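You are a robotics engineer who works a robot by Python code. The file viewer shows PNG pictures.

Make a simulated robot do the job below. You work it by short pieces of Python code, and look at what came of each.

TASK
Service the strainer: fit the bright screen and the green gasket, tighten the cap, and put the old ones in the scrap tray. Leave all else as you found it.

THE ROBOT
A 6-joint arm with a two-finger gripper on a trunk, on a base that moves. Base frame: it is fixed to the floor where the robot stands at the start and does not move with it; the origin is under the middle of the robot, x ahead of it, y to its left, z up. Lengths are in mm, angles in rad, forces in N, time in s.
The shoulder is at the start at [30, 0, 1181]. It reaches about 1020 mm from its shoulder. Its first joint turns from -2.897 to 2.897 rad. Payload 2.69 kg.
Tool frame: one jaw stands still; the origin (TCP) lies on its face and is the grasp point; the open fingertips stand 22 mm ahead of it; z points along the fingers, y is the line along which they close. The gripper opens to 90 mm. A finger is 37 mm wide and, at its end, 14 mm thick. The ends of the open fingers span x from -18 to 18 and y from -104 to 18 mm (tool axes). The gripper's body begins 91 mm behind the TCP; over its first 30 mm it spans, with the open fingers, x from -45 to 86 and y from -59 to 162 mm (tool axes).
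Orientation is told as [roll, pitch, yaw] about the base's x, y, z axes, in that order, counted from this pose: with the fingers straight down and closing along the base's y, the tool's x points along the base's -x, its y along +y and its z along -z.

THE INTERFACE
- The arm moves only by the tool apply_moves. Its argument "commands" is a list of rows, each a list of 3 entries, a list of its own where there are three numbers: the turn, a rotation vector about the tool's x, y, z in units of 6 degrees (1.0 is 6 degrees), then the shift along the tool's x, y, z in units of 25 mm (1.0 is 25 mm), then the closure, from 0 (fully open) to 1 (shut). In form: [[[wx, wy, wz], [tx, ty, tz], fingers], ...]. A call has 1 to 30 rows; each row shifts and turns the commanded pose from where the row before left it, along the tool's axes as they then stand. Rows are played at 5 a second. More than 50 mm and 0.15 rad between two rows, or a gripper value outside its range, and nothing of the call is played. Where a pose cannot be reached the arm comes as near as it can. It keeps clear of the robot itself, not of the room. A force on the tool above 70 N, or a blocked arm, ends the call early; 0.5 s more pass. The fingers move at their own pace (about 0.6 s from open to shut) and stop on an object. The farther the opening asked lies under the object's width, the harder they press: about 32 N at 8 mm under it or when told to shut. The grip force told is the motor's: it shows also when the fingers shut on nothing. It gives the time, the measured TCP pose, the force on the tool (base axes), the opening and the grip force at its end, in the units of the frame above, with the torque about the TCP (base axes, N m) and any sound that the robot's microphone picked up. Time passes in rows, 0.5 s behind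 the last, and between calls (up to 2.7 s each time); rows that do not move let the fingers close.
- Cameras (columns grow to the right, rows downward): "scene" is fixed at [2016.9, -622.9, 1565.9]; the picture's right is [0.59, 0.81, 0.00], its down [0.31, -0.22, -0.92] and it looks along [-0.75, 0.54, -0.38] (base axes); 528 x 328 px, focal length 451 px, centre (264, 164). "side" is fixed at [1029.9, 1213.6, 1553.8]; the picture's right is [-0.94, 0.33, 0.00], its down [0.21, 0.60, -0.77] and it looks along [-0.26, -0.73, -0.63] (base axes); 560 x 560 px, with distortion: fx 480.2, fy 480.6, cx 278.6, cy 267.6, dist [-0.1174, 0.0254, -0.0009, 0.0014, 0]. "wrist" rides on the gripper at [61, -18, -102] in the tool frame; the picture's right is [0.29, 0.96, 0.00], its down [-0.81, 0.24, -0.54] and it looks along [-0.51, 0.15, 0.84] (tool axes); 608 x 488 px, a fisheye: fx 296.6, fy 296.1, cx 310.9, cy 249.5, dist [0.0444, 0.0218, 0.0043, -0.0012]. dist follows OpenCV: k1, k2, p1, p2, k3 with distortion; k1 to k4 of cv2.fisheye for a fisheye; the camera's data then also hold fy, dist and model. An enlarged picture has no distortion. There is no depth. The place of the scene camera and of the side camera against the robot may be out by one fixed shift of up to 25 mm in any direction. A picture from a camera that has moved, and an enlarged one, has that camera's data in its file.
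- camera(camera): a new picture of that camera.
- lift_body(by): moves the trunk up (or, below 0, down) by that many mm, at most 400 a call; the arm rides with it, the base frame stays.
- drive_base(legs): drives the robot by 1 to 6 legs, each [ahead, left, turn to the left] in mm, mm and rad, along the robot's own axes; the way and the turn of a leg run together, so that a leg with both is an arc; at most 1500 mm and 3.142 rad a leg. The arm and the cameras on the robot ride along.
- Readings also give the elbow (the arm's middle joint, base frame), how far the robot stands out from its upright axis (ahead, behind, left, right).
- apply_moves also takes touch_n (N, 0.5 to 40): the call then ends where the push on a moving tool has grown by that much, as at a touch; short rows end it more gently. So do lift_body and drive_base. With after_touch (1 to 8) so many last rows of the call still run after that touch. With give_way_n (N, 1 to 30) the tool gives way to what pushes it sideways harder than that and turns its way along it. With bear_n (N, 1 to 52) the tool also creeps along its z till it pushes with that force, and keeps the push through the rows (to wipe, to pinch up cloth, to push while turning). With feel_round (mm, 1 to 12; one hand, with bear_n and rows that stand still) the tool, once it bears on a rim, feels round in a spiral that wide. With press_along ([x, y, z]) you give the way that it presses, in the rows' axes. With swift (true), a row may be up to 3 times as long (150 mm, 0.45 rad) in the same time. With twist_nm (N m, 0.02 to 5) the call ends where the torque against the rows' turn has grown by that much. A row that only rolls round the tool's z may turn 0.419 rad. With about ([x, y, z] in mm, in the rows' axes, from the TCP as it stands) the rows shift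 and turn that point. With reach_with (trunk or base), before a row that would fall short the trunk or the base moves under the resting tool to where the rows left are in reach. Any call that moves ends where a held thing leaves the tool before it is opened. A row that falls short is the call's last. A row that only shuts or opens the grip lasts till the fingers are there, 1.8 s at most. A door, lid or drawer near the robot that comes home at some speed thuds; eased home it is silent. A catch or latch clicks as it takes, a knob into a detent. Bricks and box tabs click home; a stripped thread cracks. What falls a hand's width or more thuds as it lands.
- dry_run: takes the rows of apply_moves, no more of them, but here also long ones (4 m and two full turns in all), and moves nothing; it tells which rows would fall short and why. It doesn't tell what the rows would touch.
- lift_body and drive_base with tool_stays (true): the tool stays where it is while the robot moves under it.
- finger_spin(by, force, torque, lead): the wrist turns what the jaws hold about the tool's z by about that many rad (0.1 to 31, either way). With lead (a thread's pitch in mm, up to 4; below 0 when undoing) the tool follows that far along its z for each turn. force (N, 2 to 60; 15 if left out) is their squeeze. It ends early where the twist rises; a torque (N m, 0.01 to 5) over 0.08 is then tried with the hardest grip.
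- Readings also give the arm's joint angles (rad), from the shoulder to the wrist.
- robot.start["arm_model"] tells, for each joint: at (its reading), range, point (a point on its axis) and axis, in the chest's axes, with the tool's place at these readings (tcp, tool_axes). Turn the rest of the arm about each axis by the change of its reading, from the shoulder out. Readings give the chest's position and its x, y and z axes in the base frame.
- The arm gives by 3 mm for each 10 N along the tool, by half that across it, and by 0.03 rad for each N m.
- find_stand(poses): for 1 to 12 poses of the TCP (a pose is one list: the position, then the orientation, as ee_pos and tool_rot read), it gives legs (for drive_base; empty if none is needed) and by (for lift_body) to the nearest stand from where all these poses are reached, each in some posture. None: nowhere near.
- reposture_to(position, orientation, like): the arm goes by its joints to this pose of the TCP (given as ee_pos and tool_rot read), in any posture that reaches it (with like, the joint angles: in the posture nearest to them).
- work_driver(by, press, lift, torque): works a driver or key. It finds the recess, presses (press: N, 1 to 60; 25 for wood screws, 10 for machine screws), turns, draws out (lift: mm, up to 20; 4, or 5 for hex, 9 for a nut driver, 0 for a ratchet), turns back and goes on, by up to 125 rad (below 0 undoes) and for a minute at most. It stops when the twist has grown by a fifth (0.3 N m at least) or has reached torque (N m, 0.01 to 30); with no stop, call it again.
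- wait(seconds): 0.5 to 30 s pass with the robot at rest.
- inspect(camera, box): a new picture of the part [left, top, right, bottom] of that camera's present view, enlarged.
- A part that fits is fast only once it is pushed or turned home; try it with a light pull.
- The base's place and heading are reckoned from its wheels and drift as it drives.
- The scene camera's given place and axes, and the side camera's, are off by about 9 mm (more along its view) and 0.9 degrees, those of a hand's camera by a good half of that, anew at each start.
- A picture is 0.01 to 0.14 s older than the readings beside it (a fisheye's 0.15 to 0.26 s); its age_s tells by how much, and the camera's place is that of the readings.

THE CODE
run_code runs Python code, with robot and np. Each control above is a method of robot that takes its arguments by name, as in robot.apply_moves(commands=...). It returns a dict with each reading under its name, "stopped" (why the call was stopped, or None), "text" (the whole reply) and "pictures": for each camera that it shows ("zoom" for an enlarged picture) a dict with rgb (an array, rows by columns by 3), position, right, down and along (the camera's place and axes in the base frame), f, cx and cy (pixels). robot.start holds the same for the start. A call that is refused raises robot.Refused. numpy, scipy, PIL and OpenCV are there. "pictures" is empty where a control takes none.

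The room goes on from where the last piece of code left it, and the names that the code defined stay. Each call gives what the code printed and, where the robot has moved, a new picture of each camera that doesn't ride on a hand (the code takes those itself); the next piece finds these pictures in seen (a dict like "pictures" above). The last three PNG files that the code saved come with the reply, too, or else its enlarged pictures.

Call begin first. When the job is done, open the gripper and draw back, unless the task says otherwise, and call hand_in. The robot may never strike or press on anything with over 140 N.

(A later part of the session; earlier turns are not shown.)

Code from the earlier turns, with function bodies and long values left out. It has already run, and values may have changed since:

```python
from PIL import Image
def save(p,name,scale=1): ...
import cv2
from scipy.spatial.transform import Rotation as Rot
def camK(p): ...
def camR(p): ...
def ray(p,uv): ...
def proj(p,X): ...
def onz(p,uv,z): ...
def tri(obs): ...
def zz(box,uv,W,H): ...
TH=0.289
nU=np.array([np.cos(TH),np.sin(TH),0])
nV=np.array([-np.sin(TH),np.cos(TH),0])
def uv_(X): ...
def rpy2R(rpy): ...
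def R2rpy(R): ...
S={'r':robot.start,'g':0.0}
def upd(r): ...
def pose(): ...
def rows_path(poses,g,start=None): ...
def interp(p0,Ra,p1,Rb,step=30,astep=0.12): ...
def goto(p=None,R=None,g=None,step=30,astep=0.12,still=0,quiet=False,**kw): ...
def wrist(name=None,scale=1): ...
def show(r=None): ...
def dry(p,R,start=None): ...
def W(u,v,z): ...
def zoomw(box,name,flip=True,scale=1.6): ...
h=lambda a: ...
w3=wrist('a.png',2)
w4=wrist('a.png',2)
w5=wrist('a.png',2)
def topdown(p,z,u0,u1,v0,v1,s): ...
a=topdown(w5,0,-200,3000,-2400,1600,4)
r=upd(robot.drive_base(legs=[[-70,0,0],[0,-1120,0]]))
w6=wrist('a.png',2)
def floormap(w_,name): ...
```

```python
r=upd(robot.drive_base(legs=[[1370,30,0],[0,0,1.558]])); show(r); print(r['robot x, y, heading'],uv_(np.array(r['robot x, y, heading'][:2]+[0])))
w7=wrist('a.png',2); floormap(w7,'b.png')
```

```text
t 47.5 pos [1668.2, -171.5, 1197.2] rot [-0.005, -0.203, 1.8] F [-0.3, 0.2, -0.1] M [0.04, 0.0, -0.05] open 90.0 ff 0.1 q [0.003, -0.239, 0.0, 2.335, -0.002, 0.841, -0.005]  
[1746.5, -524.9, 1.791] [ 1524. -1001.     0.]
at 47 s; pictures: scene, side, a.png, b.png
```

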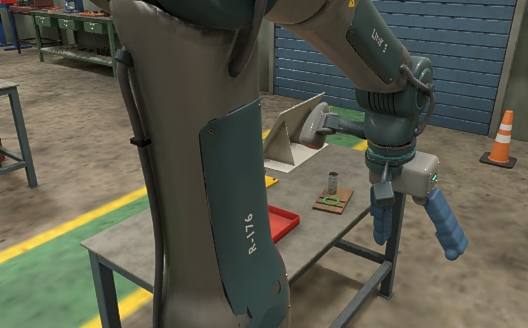

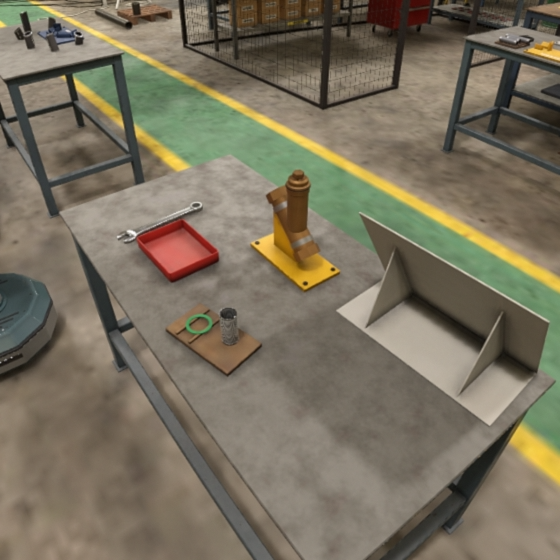

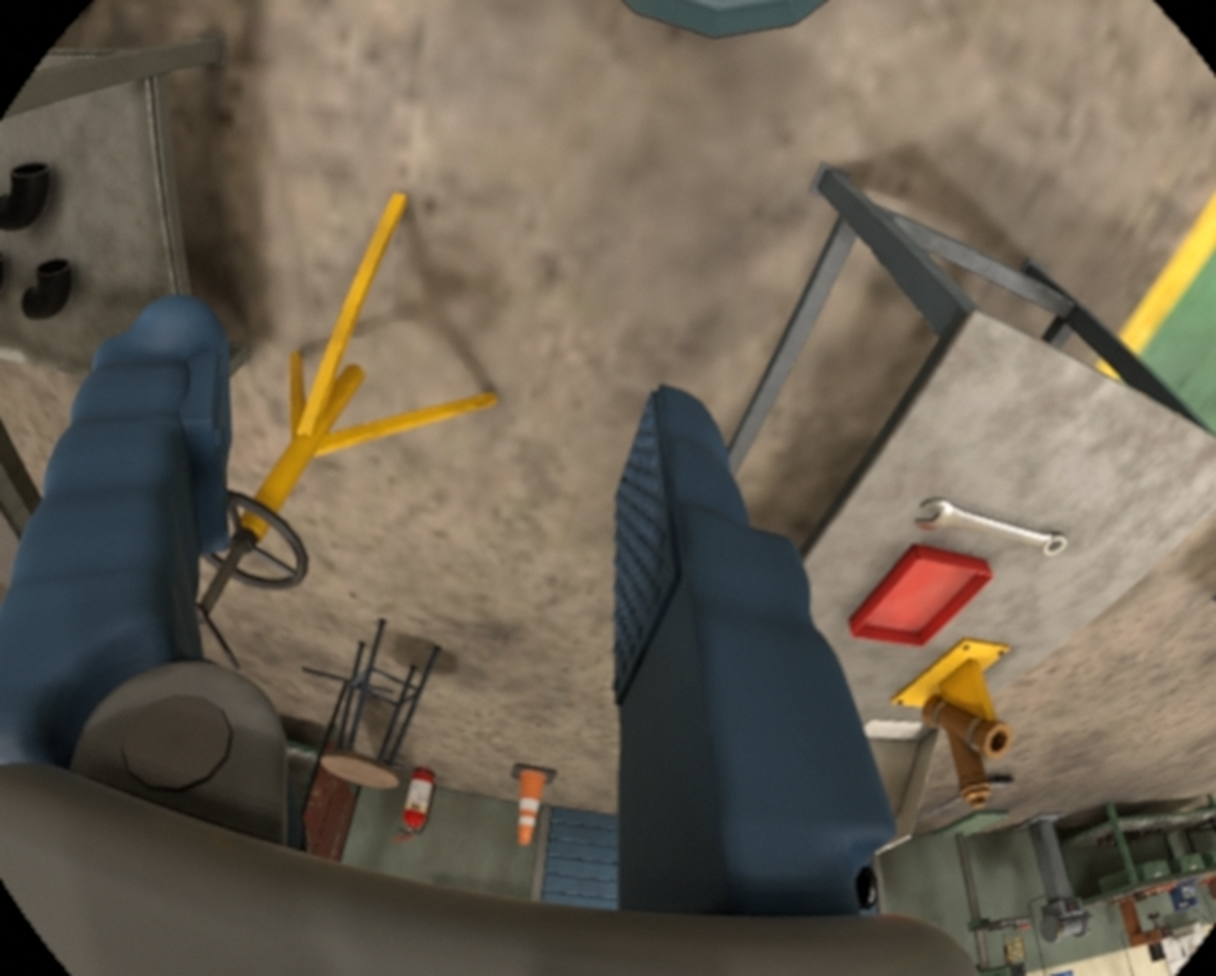

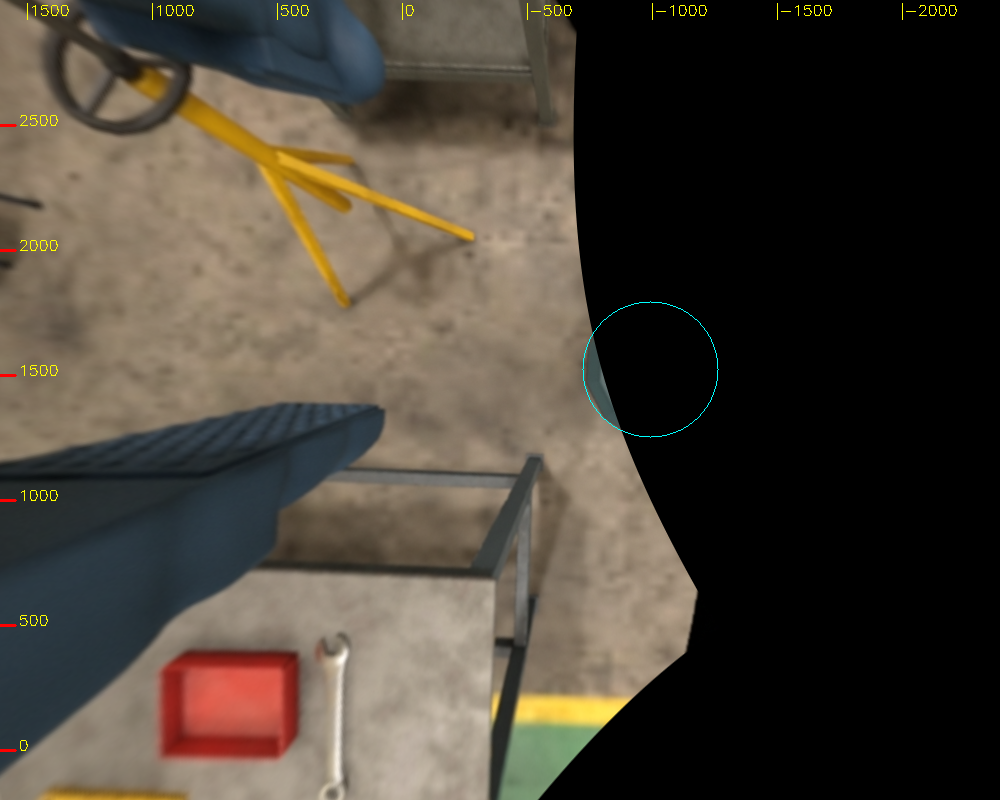

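```python
print([uv_(onz(w7,h(a),180)) for a in [(841,215),(728,450)]], uv_(onz(w7,h((497,400)),0)),uv_(onz(w7,h((402,195)),0)))
def drive_to(u,v,head,**kw):
    x,y,hh=S['r']['robot x, y, heading']; d=W(u,v,0)[:2]-np.array([x,y])
    a=d@[np.cos(hh),np.sin(hh)]; l=d@[-np.sin(hh),np.cos(hh)]
    legs=[]
    if np.hypot(a,l)>2: legs.append([float(a),float(l),0])
    if head is not None:
        dh=(head-hh+np.pi)%(2*np.pi)-np.pi
        if abs(dh)>0.005: legs.append([0,0,float(dh)])
    r=upd(robot.drive_base(legs=legs,**kw)); show(r); print(r['robot x, y, heading'],uv_(np.array(r['robot x, y, heading'][:2]+[0]))); return r
r=drive_to(1520,-200,0.30+np.pi)
w8=wrist('a.png',2); floormap(w8,'b.png')
```

```text
[array([1165., -510.,  180.]), array([1188.,   88.,  180.])] [1770.  222.   -0.] [2049. -290.    0.]
t 55.7 pos [1169.4, 133.6, 1196.8] rot [-0.004, -0.203, -2.841] F [-0.7, -0.2, 0.1] M [0.0, 0.03, 0.03] open 90.0 ff 0.0 q [0.003, -0.239, 0.0, 2.335, -0.002, 0.841, -0.005]  
[1519.9, 240.2, -2.845] [1525. -203.    0.]
at 56 s; pictures: scene, side, a.png, b.png
```

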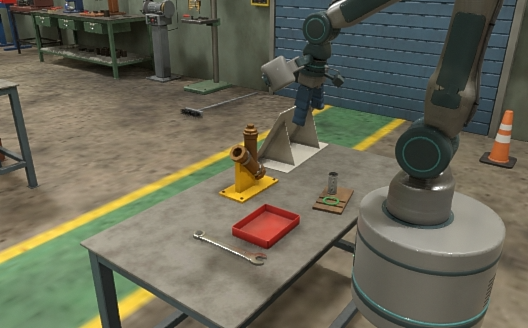

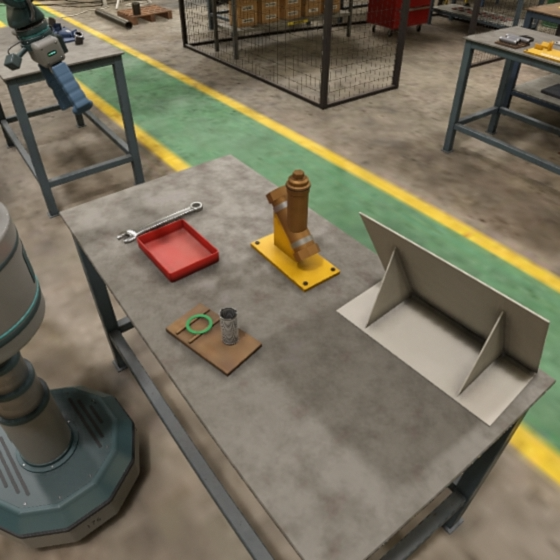

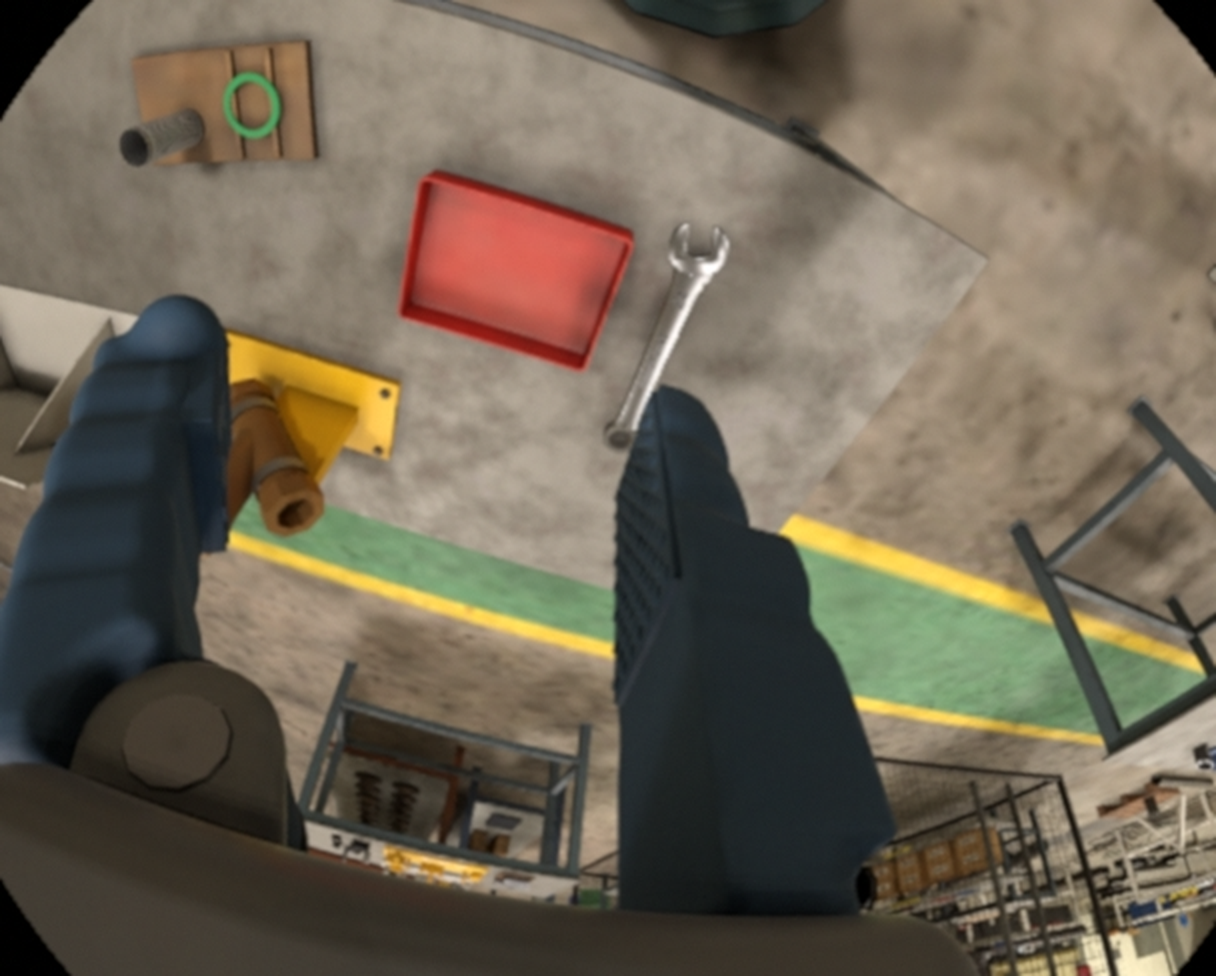

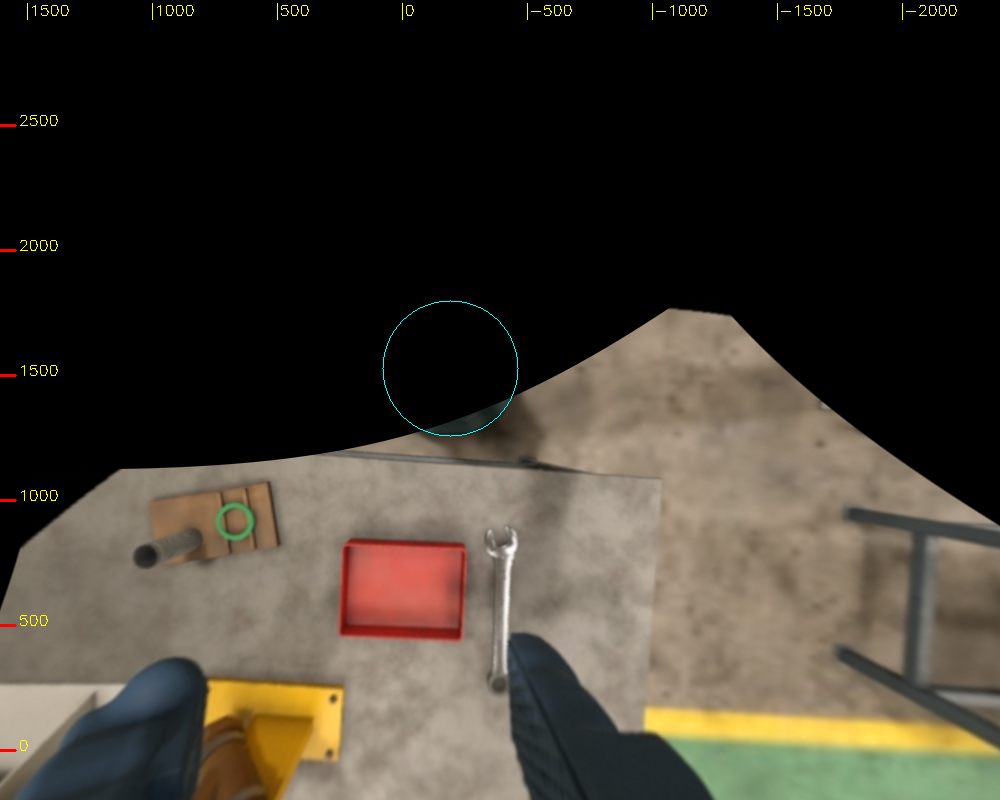

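```python
print('bar',[uv_(onz(w8,h(a),180)) for a in [(440,0),(600,47),(780,125)]],'base',uv_(onz(w8,h((718,37)),170)))
print('cap',uv_(onz(w7,h((977,799)),1000)),'gasket',uv_(onz(w8,h((252,105)),760)),'screen',uv_(onz(w8,h((134,147)),835)),'ring',uv_(onz(w8,h((619,437)),745)),'jaw',uv_(onz(w8,h((699,245)),745)))
for nm,a,b in [('bolt',(966,648),(385,393)),('bolt',(1000,651),(378,450)),('trayc',(851,625),(433,172)),('trayc',(917,546),(633,236)),('ring',(1055,543),(619,437))]:
    X,e=tri([(w7,h(a)),(w8,h(b))]); print(nm,uv_(X),e)
r=drive_to(1505,10,0.255+np.pi)
w9=wrist('a.png',2)
```

```text
bar [array([1204.,  190.,  180.]), array([1189.,  -93.,  180.]), array([1164., -424.,  180.])] base [1266. -272.  170.]
cap [ 794.   54. 1000.] gasket [1108.  159.  760.] screen [1077.  236.  835.] ring [ 831. -273.  745.] jaw [1074. -277.  745.]
bolt [769.  12. 714.] [9.9, 9.9]
bolt [657.  26. 698.] [8.4, 8.4]
trayc [1059.  -24.  733.] [10.8, 10.8]
trayc [1048. -221.  724.] [7.1, 7.1]
ring [ 798. -282.  711.] [6.5, 6.5]
t 57.8 pos [1084.1, 351.0, 1196.8] rot [-0.002, -0.202, -2.886] F [0.6, 0.4, -0.5] M [0.0, 0.01, -0.01] open 90.0 ff 0.0 q [0.005, -0.239, 0.0, 2.335, 0.002, 0.843, -0.01]  
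[1440.1, 438.5, -2.889] [1505.   10.    0.]
at 58 s; pictures: scene, side, a.png
```

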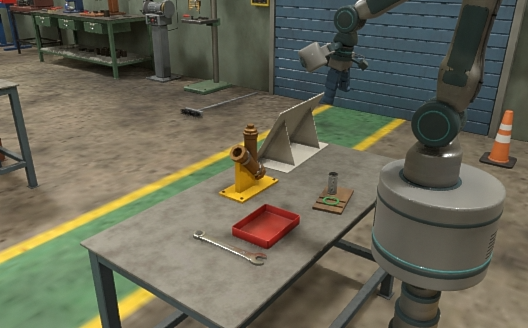

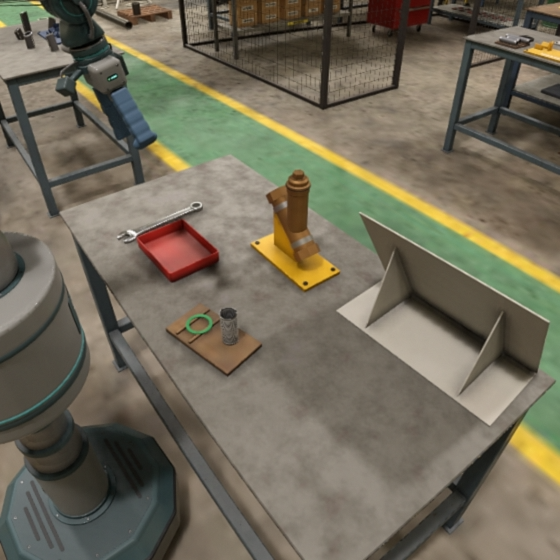

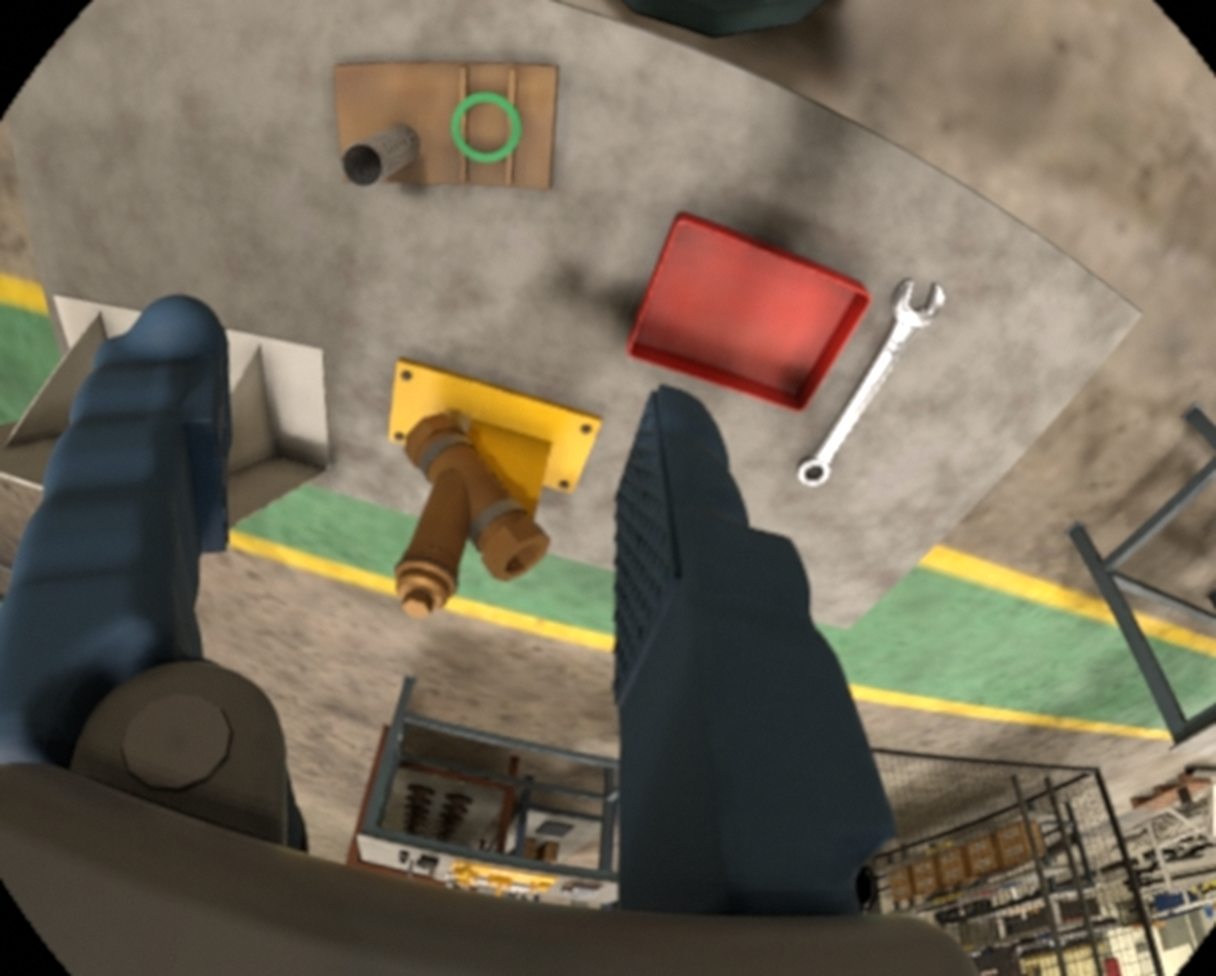

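```python
YAW=-2.889
r=goto(W(1200,-60,1200),[0,0,YAW])
w10=wrist('a.png',2)
r=goto(W(900,130,1150),[0,0,YAW])
w11=wrist('b.png',2)
```

```text
t 59.7 pos [1168.7, 287.8, 1201.8] rot [-0.004, 0.001, -2.89] F [0.8, 0.3, 0.0] M [-0.03, 0.02, -0.03] open 90.0 ff 0.1 q [-0.295, -0.267, 0.0, 2.33, -0.003, 1.079, 0.297]  
t 62.8 pos [827.0, 381.1, 1149.4] rot [0.008, 0.0, -2.888] F [-0.3, 0.1, 0.0] M [0.04, -0.02, -0.03] open 90.0 ff 0.1 q [0.164, 0.497, 0.0, 1.532, 0.009, 1.112, -0.168]
at 63 s; pictures: scene, side, a.png, b.png
```

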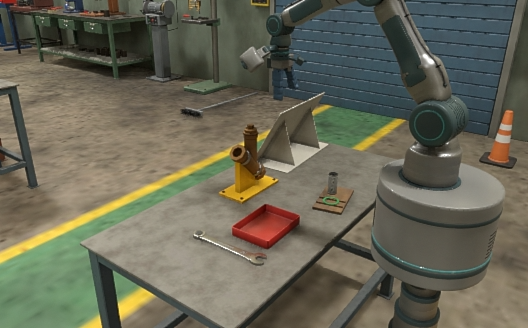

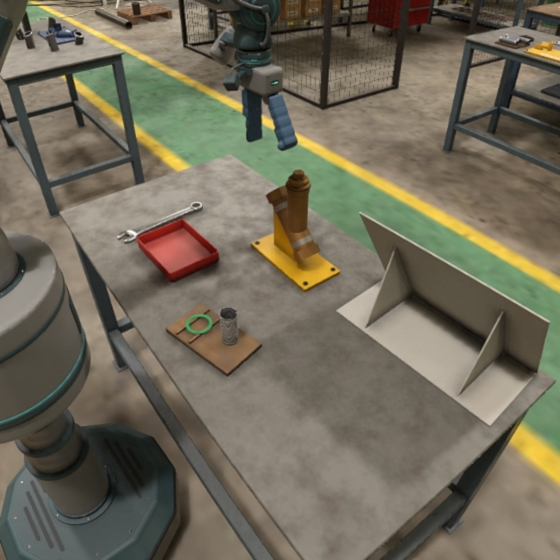

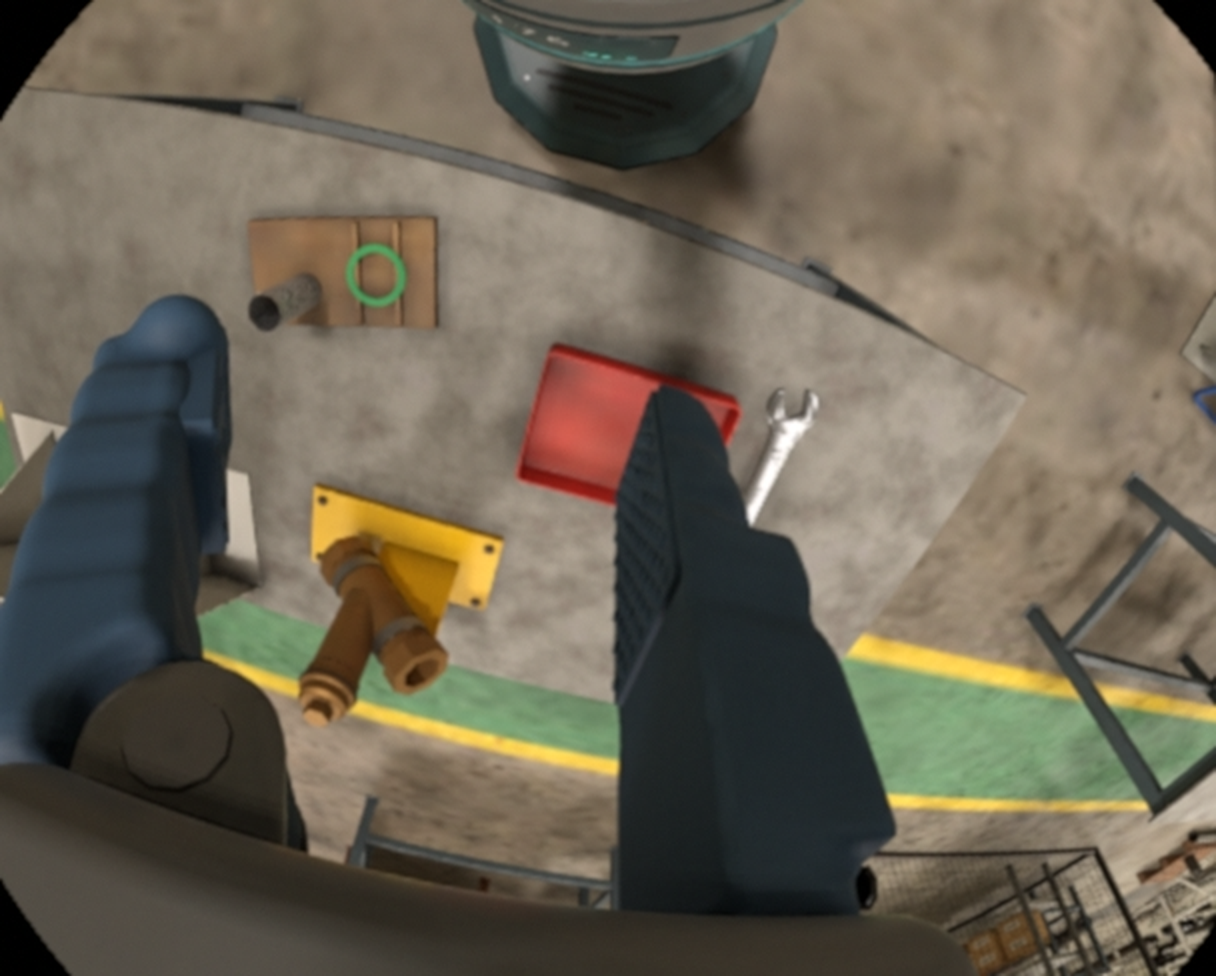

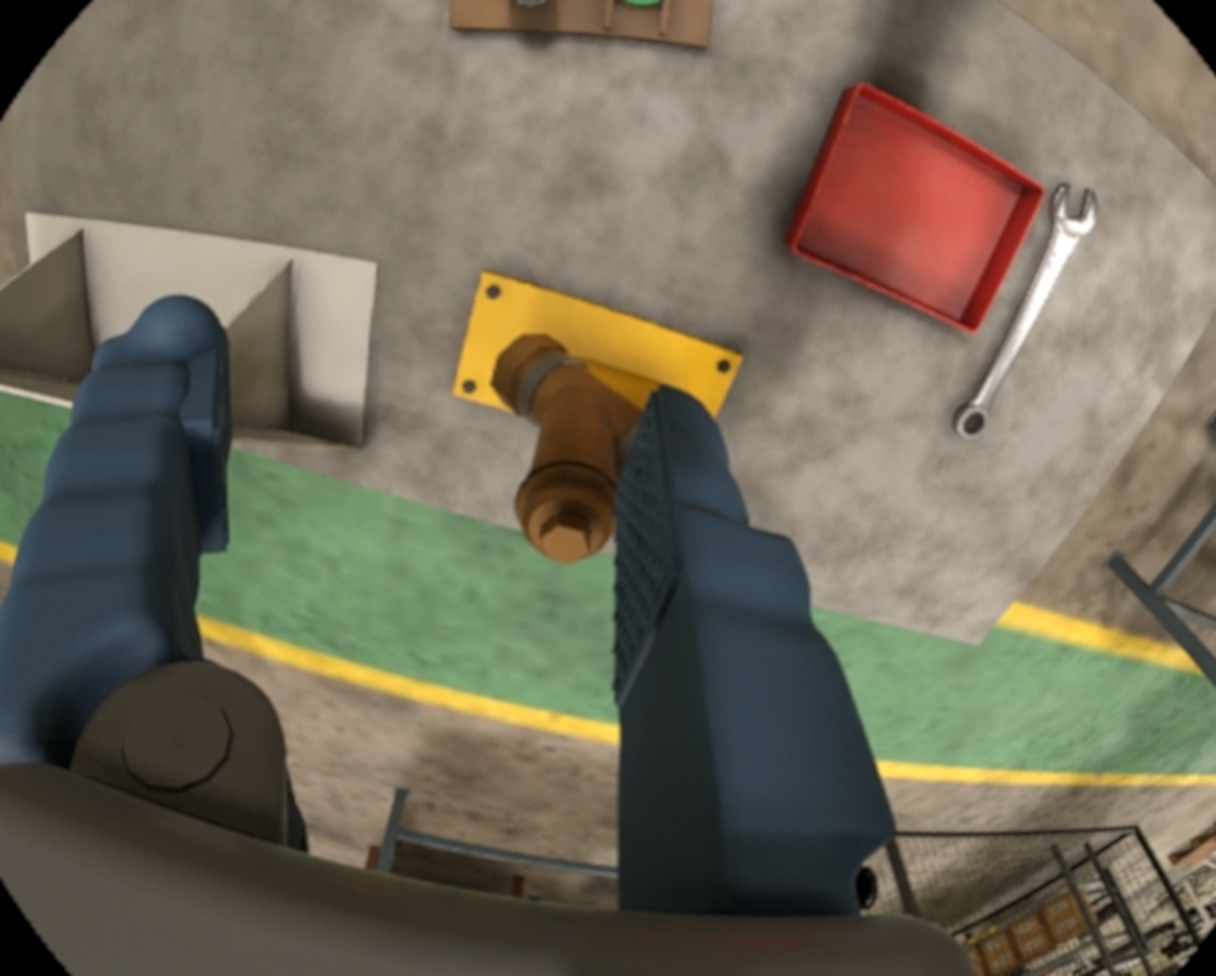

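```python
print('gap',uv_(onz(w10,h((622,169)),170)),uv_(onz(w10,h((612,197)),180)))
for nm,a,b,c in [('cap',(417,607),(316,717),(566,545)),('bolt1',(406,375),(323,500),(493,291)),('bolt2',(586,428),(489,549),(724,366)),('trayc',(681,213),(554,345),(860,85)),('trayc',(628,353),(517,478),(787,246)),('jaw',(918,309),(792,418),(1072,217))]:
    X,e=tri([(w9,h(a)),(w10,h(b)),(w11,h(c))]); print(nm,X,uv_(X),e)
X,e=tri([(w9,h((814,472))),(w11,h((972,421)))]); print('ring',X,uv_(X),e)
X,e=tri([(w9,h((486,127))),(w10,h((376,275)))]); print('gasket',X,uv_(X),e)
X,e=tri([(w9,h((362,164))),(w10,h((264,312)))]); print('screen',X,uv_(X),e)
print(S['r']['chest position'])
```

```text
gap [1245.  -43.  170.] [1192.  -39.  180.]
cap [ 707.031  342.317 1003.123] [ 775.  127. 1003.] [3.7, 2.5, 1.2]
bolt1 [731.949 448.901 748.049] [830. 222. 748.] [3.5, 3.6, 0.8]
bolt2 [776.75  240.841 748.142] [813.   9. 748.] [3.8, 3.1, 0.9]
trayc [1039.327  289.561  755.171] [1079.  -19.  755.] [4.1, 2.2, 2.1]
trayc [894.329 258.163 764.264] [931.  -7. 764.] [1.9, 4.9, 4.2]
jaw [1097.468   36.141  737.762] [1062. -278.  738.] [1.5, 2.8, 2.5]
ring [876.122  -9.795 754.026] [ 837. -259.  754.] [0.3, 0.3]
gasket [1010.54   481.48   729.073] [1106.  174.  729.] [1.1, 1.1]
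screen [956.119 551.704 805.518] [1074.  256.  806.] [1.3, 1.3]
[1434.1, 439.7, 1181.2]
at 63 s; pictures: none, as the robot has not moved
```

```python
r=upd(robot.lift_body(by=70)); show(r)
CAP=np.array([707,342.3,1003.])
VIEWS=[]
def Rt(yaw,pitch=0,roll=0):
    # yaw about the vertical (relative to facing), then tilts about the tool's own axes
    return rpy2R([0,0,YAW+yaw])@Rot.from_rotvec([roll,pitch,0]).as_matrix()
def snap(tag=None):
    upd(robot.wait(seconds=0.5)); p=wrist(); p['tcp'],p['R']=pose(); p['tag']=tag; return p
def view_at(target,R,off):
    # put target at 'off' in the tool frame
    p=target-R@np.array(off,float)
    r=goto(p,R,quiet=True)
    if 'out of reach' in r['text'] or r['stopped']: show(r)
    v=snap(); return v
for yaw,pitch,roll,off in [(0,0,0,(-30,-40,110)),(0,0,0,(30,-30,70)),(0.7,0,0,(-10,-40,90)),(1.4,0,0,(0,-40,90)),(2.0,0,0,(20,-40,100)),(1.0,0.25,0,(0,-40,110)),(0,0.3,0,(0,-40,110)),(0,0,0.3,(0,-40,110)),(0,0,-0.3,(0,-40,110)),(-0.7,0,0,(-10,-40,90)),(-1.4,0,0,(0,-40,90)),(-2.0,0,0,(20,-40,100))]:
    VIEWS.append(view_at(CAP,Rt(yaw,pitch,roll),off))
show()
Image.fromarray(np.vstack([np.hstack([v['rgb'] for v in VIEWS[i:i+3]]) for i in range(0,12,3)])).save('a.png')
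```

```text
t 64.2 pos [825.6, 378.1, 1217.5] rot [0.008, 0.0, -2.888] F [-0.2, 0.3, -0.3] M [0.0, -0.03, 0.02] open 90.0 ff 0.0 q [0.164, 0.496, 0.0, 1.531, 0.007, 1.115, -0.168]  
t 79.9 pos [699.0, 300.5, 1108.9] rot [0.005, 0.277, -2.567] F [-0.9, -0.4, 0.4] M [0.0, 0.0, 0.01] open 90.0 ff 0.1 q [0.037, 1.323, 0.0, 0.257, -0.093, 1.82, -0.368]  ['out of reach, approached as far as the arm can: row 7 (row 7: the arm is stretched; short by 7.0 mm and 0.105 rad)']
t 91.9 pos [670.1, 368.3, 1100.3] rot [0.005, -0.002, 1.4] F [-0.2, -0.2, 1.0] M [0.02, 0.0, -0.02] open 90.0 ff 0.0 q [0.168, 1.031, 0.0, 0.873, -0.002, 1.23, 1.829]  ['mean force: [0.05, 0.23, -0.08]']
at 92 s; pictures: scene, side, a.png
```

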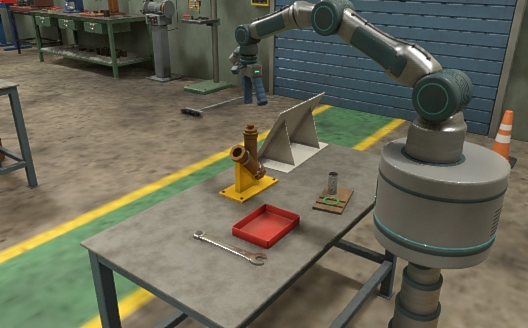

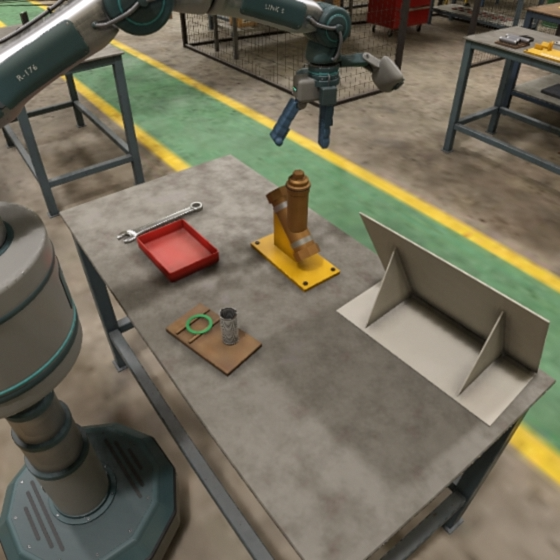

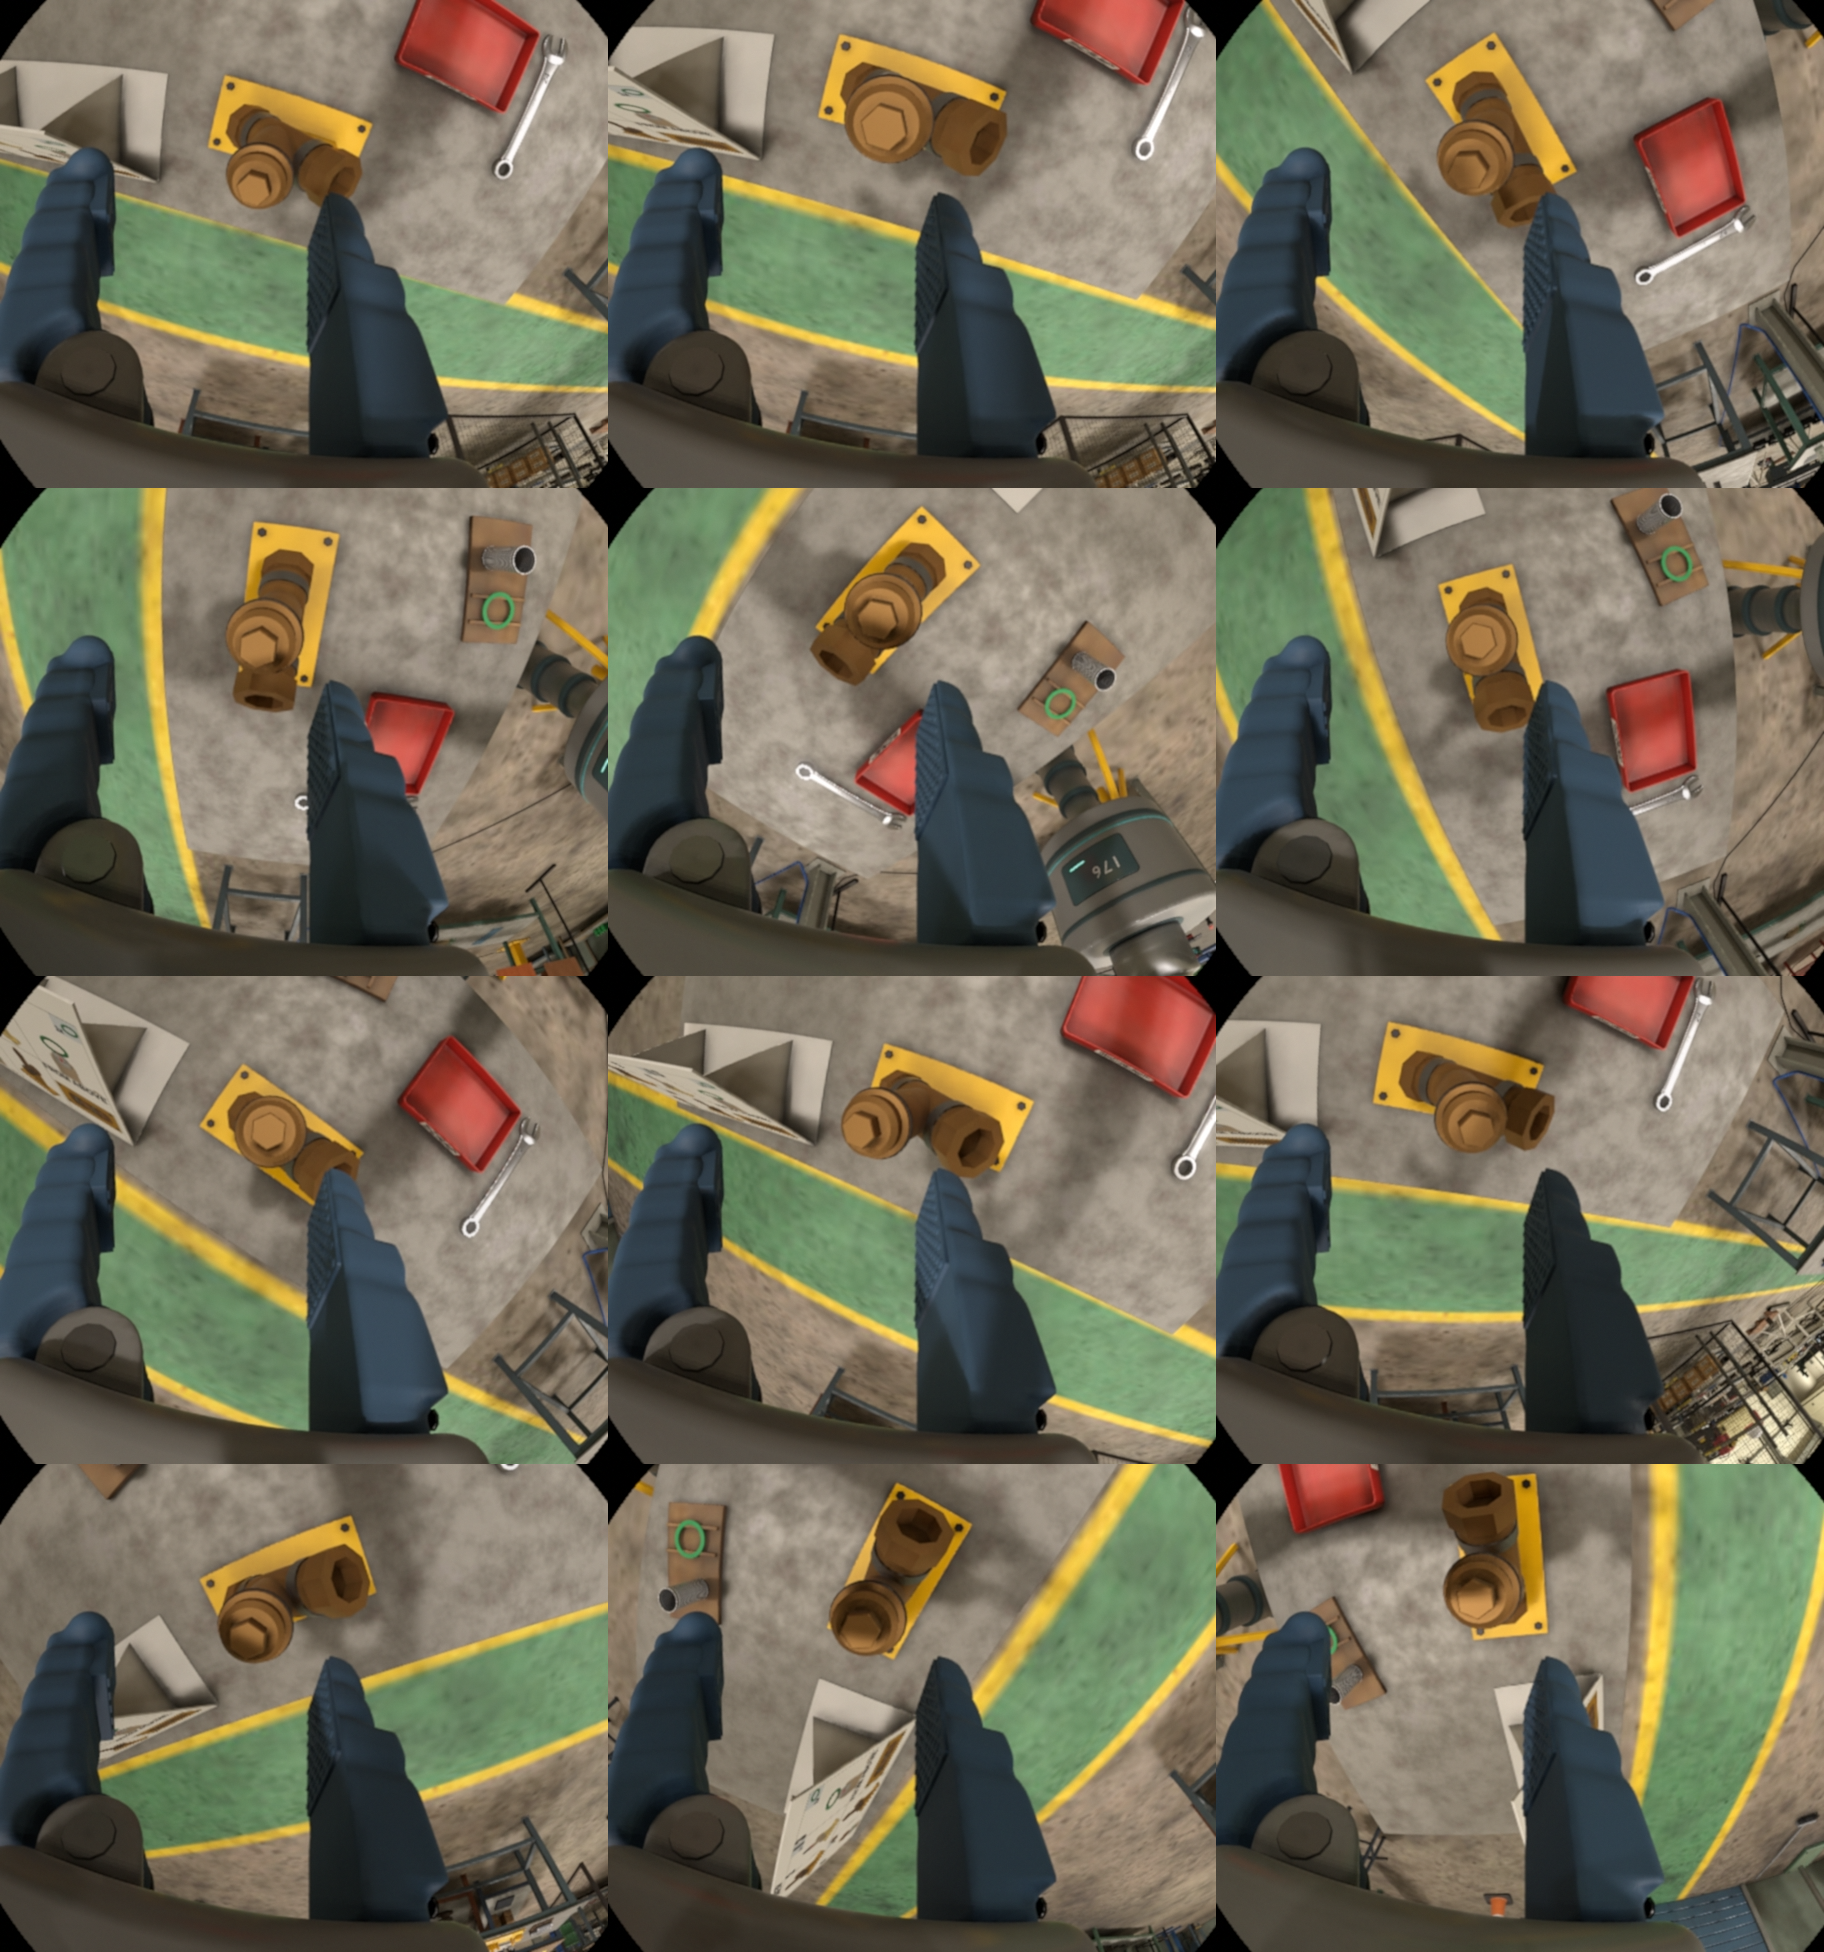

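```python
from scipy.optimize import least_squares
from scipy import ndimage as ndi
# mask of the fingers (open)
FM=np.ones((488,608),np.uint8)
cv2.fillPoly(FM,[np.array([[0,260],[40,165],[75,140],[120,150],[122,280],[150,345],[160,420],[300,440],[300,240],[325,185],[350,190],[385,255],[412,268],[455,410],[500,470],[500,488],[0,488]])],0)
cv2.circle(tmp:=np.zeros_like(FM),(311,249),340,1,-1); FM&=tmp
def rect(p,z,x0,x1,y0,y1,s,img=None,interp_=cv2.INTER_CUBIC):
    xs=np.arange(x0,x1,s);ys=np.arange(y0,y1,s);X,Y=np.meshgrid(xs,ys)
    P=np.c_[X.ravel(),Y.ravel(),np.full(X.size,z)];c=(P-p['position'])@camR(p).T
    uv=proj(p,P);uv[c[:,2]<=1]=-10;m=uv.reshape(*X.shape,2).astype(np.float32)
    return cv2.remap(p['rgb'] if img is None else img,m[...,0],m[...,1],interp_)
x0,x1,y0,y1,s=480,1200,-250,800,1.5
ALL=VIEWS+[w9,w10,w11]
RE=[];MK=[]
for v in ALL:
    a=rect(v,738,x0,x1,y0,y1,s).astype(np.float32); m=rect(v,738,x0,x1,y0,y1,s,FM,cv2.INTER_NEAREST)>0
    g=a.mean(2); sat=(a.max(2)-a.min(2))/(g+1); m&=(sat<0.22)&(g>60)&(g<200)
    m=ndi.binary_erosion(m,iterations=3)
    lg=np.log(g+1); hp=ndi.gaussian_filter(lg,1.2)-ndi.gaussian_filter(lg*m,7)/(ndi.gaussian_filter(m*1.,7)+1e-6)
    RE.append((hp*m).astype(np.float32));MK.append(m)
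OBS=[];PTS=[]
hw=22;sr=12
for gy in range(hw+sr,RE[0].shape[0]-hw-sr,36):
  for gx in range(hw+sr,RE[0].shape[1]-hw-sr,36):
    ok=[i for i in range(len(ALL)) if MK[i][gy-hw-4:gy+hw+5,gx-hw-4:gx+hw+5].all()]
    if len(ok)<4: continue
    X=np.array([x0+gx*s,y0+gy*s,738.]); ref=min(ok,key=lambda i:np.linalg.norm(ALL[i]['position']-X))
    T=RE[ref][gy-hw:gy+hw+1,gx-hw:gx+hw+1]; o=[(ref,proj(ALL[ref],X))]
    for i in ok:
        if i==ref: continue
        C=cv2.matchTemplate(RE[i][gy-hw-sr:gy+hw+sr+1,gx-hw-sr:gx+hw+sr+1],T,cv2.TM_CCOEFF_NORMED)
        a,b=np.unravel_index(C.argmax(),C.shape)
        if C[a,b]<0.75 or min(a,b)==0 or max(a,b)==2*sr: continue
        dy=0.5*(C[a-1,b]-C[a+1,b])/(C[a-1,b]-2*C[a,b]+C[a+1,b]);dx=0.5*(C[a,b-1]-C[a,b+1])/(C[a,b-1]-2*C[a,b]+C[a,b+1])
        o.append((i,proj(ALL[i],X+np.array([(b-sr+dx)*s,(a-sr+dy)*s,0]))))
    if len(o)>=4:
        for i,uv in o: OBS.append((len(PTS),i,uv))
        PTS.append(X)
print(len(PTS),len(OBS),np.bincount([o[1] for o in OBS]))
# crops of the cap
tiles=[]
for v in VIEWS:
    c=proj(v,CAP).round().astype(int); t=cv2.resize(v['rgb'][c[1]-40:c[1]+40,c[0]-40:c[0]+40],None,fx=5,fy=5,interpolation=cv2.INTER_CUBIC); tiles.append(t)
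Image.fromarray(np.vstack([np.hstack(tiles[i:i+4]) for i in range(0,12,4)])).save('a.png')
```

```text
37 251 [33 24 13 19 23  4 23 10 35 12  1  0 17  5 32]
at 92 s; pictures: a.png
```

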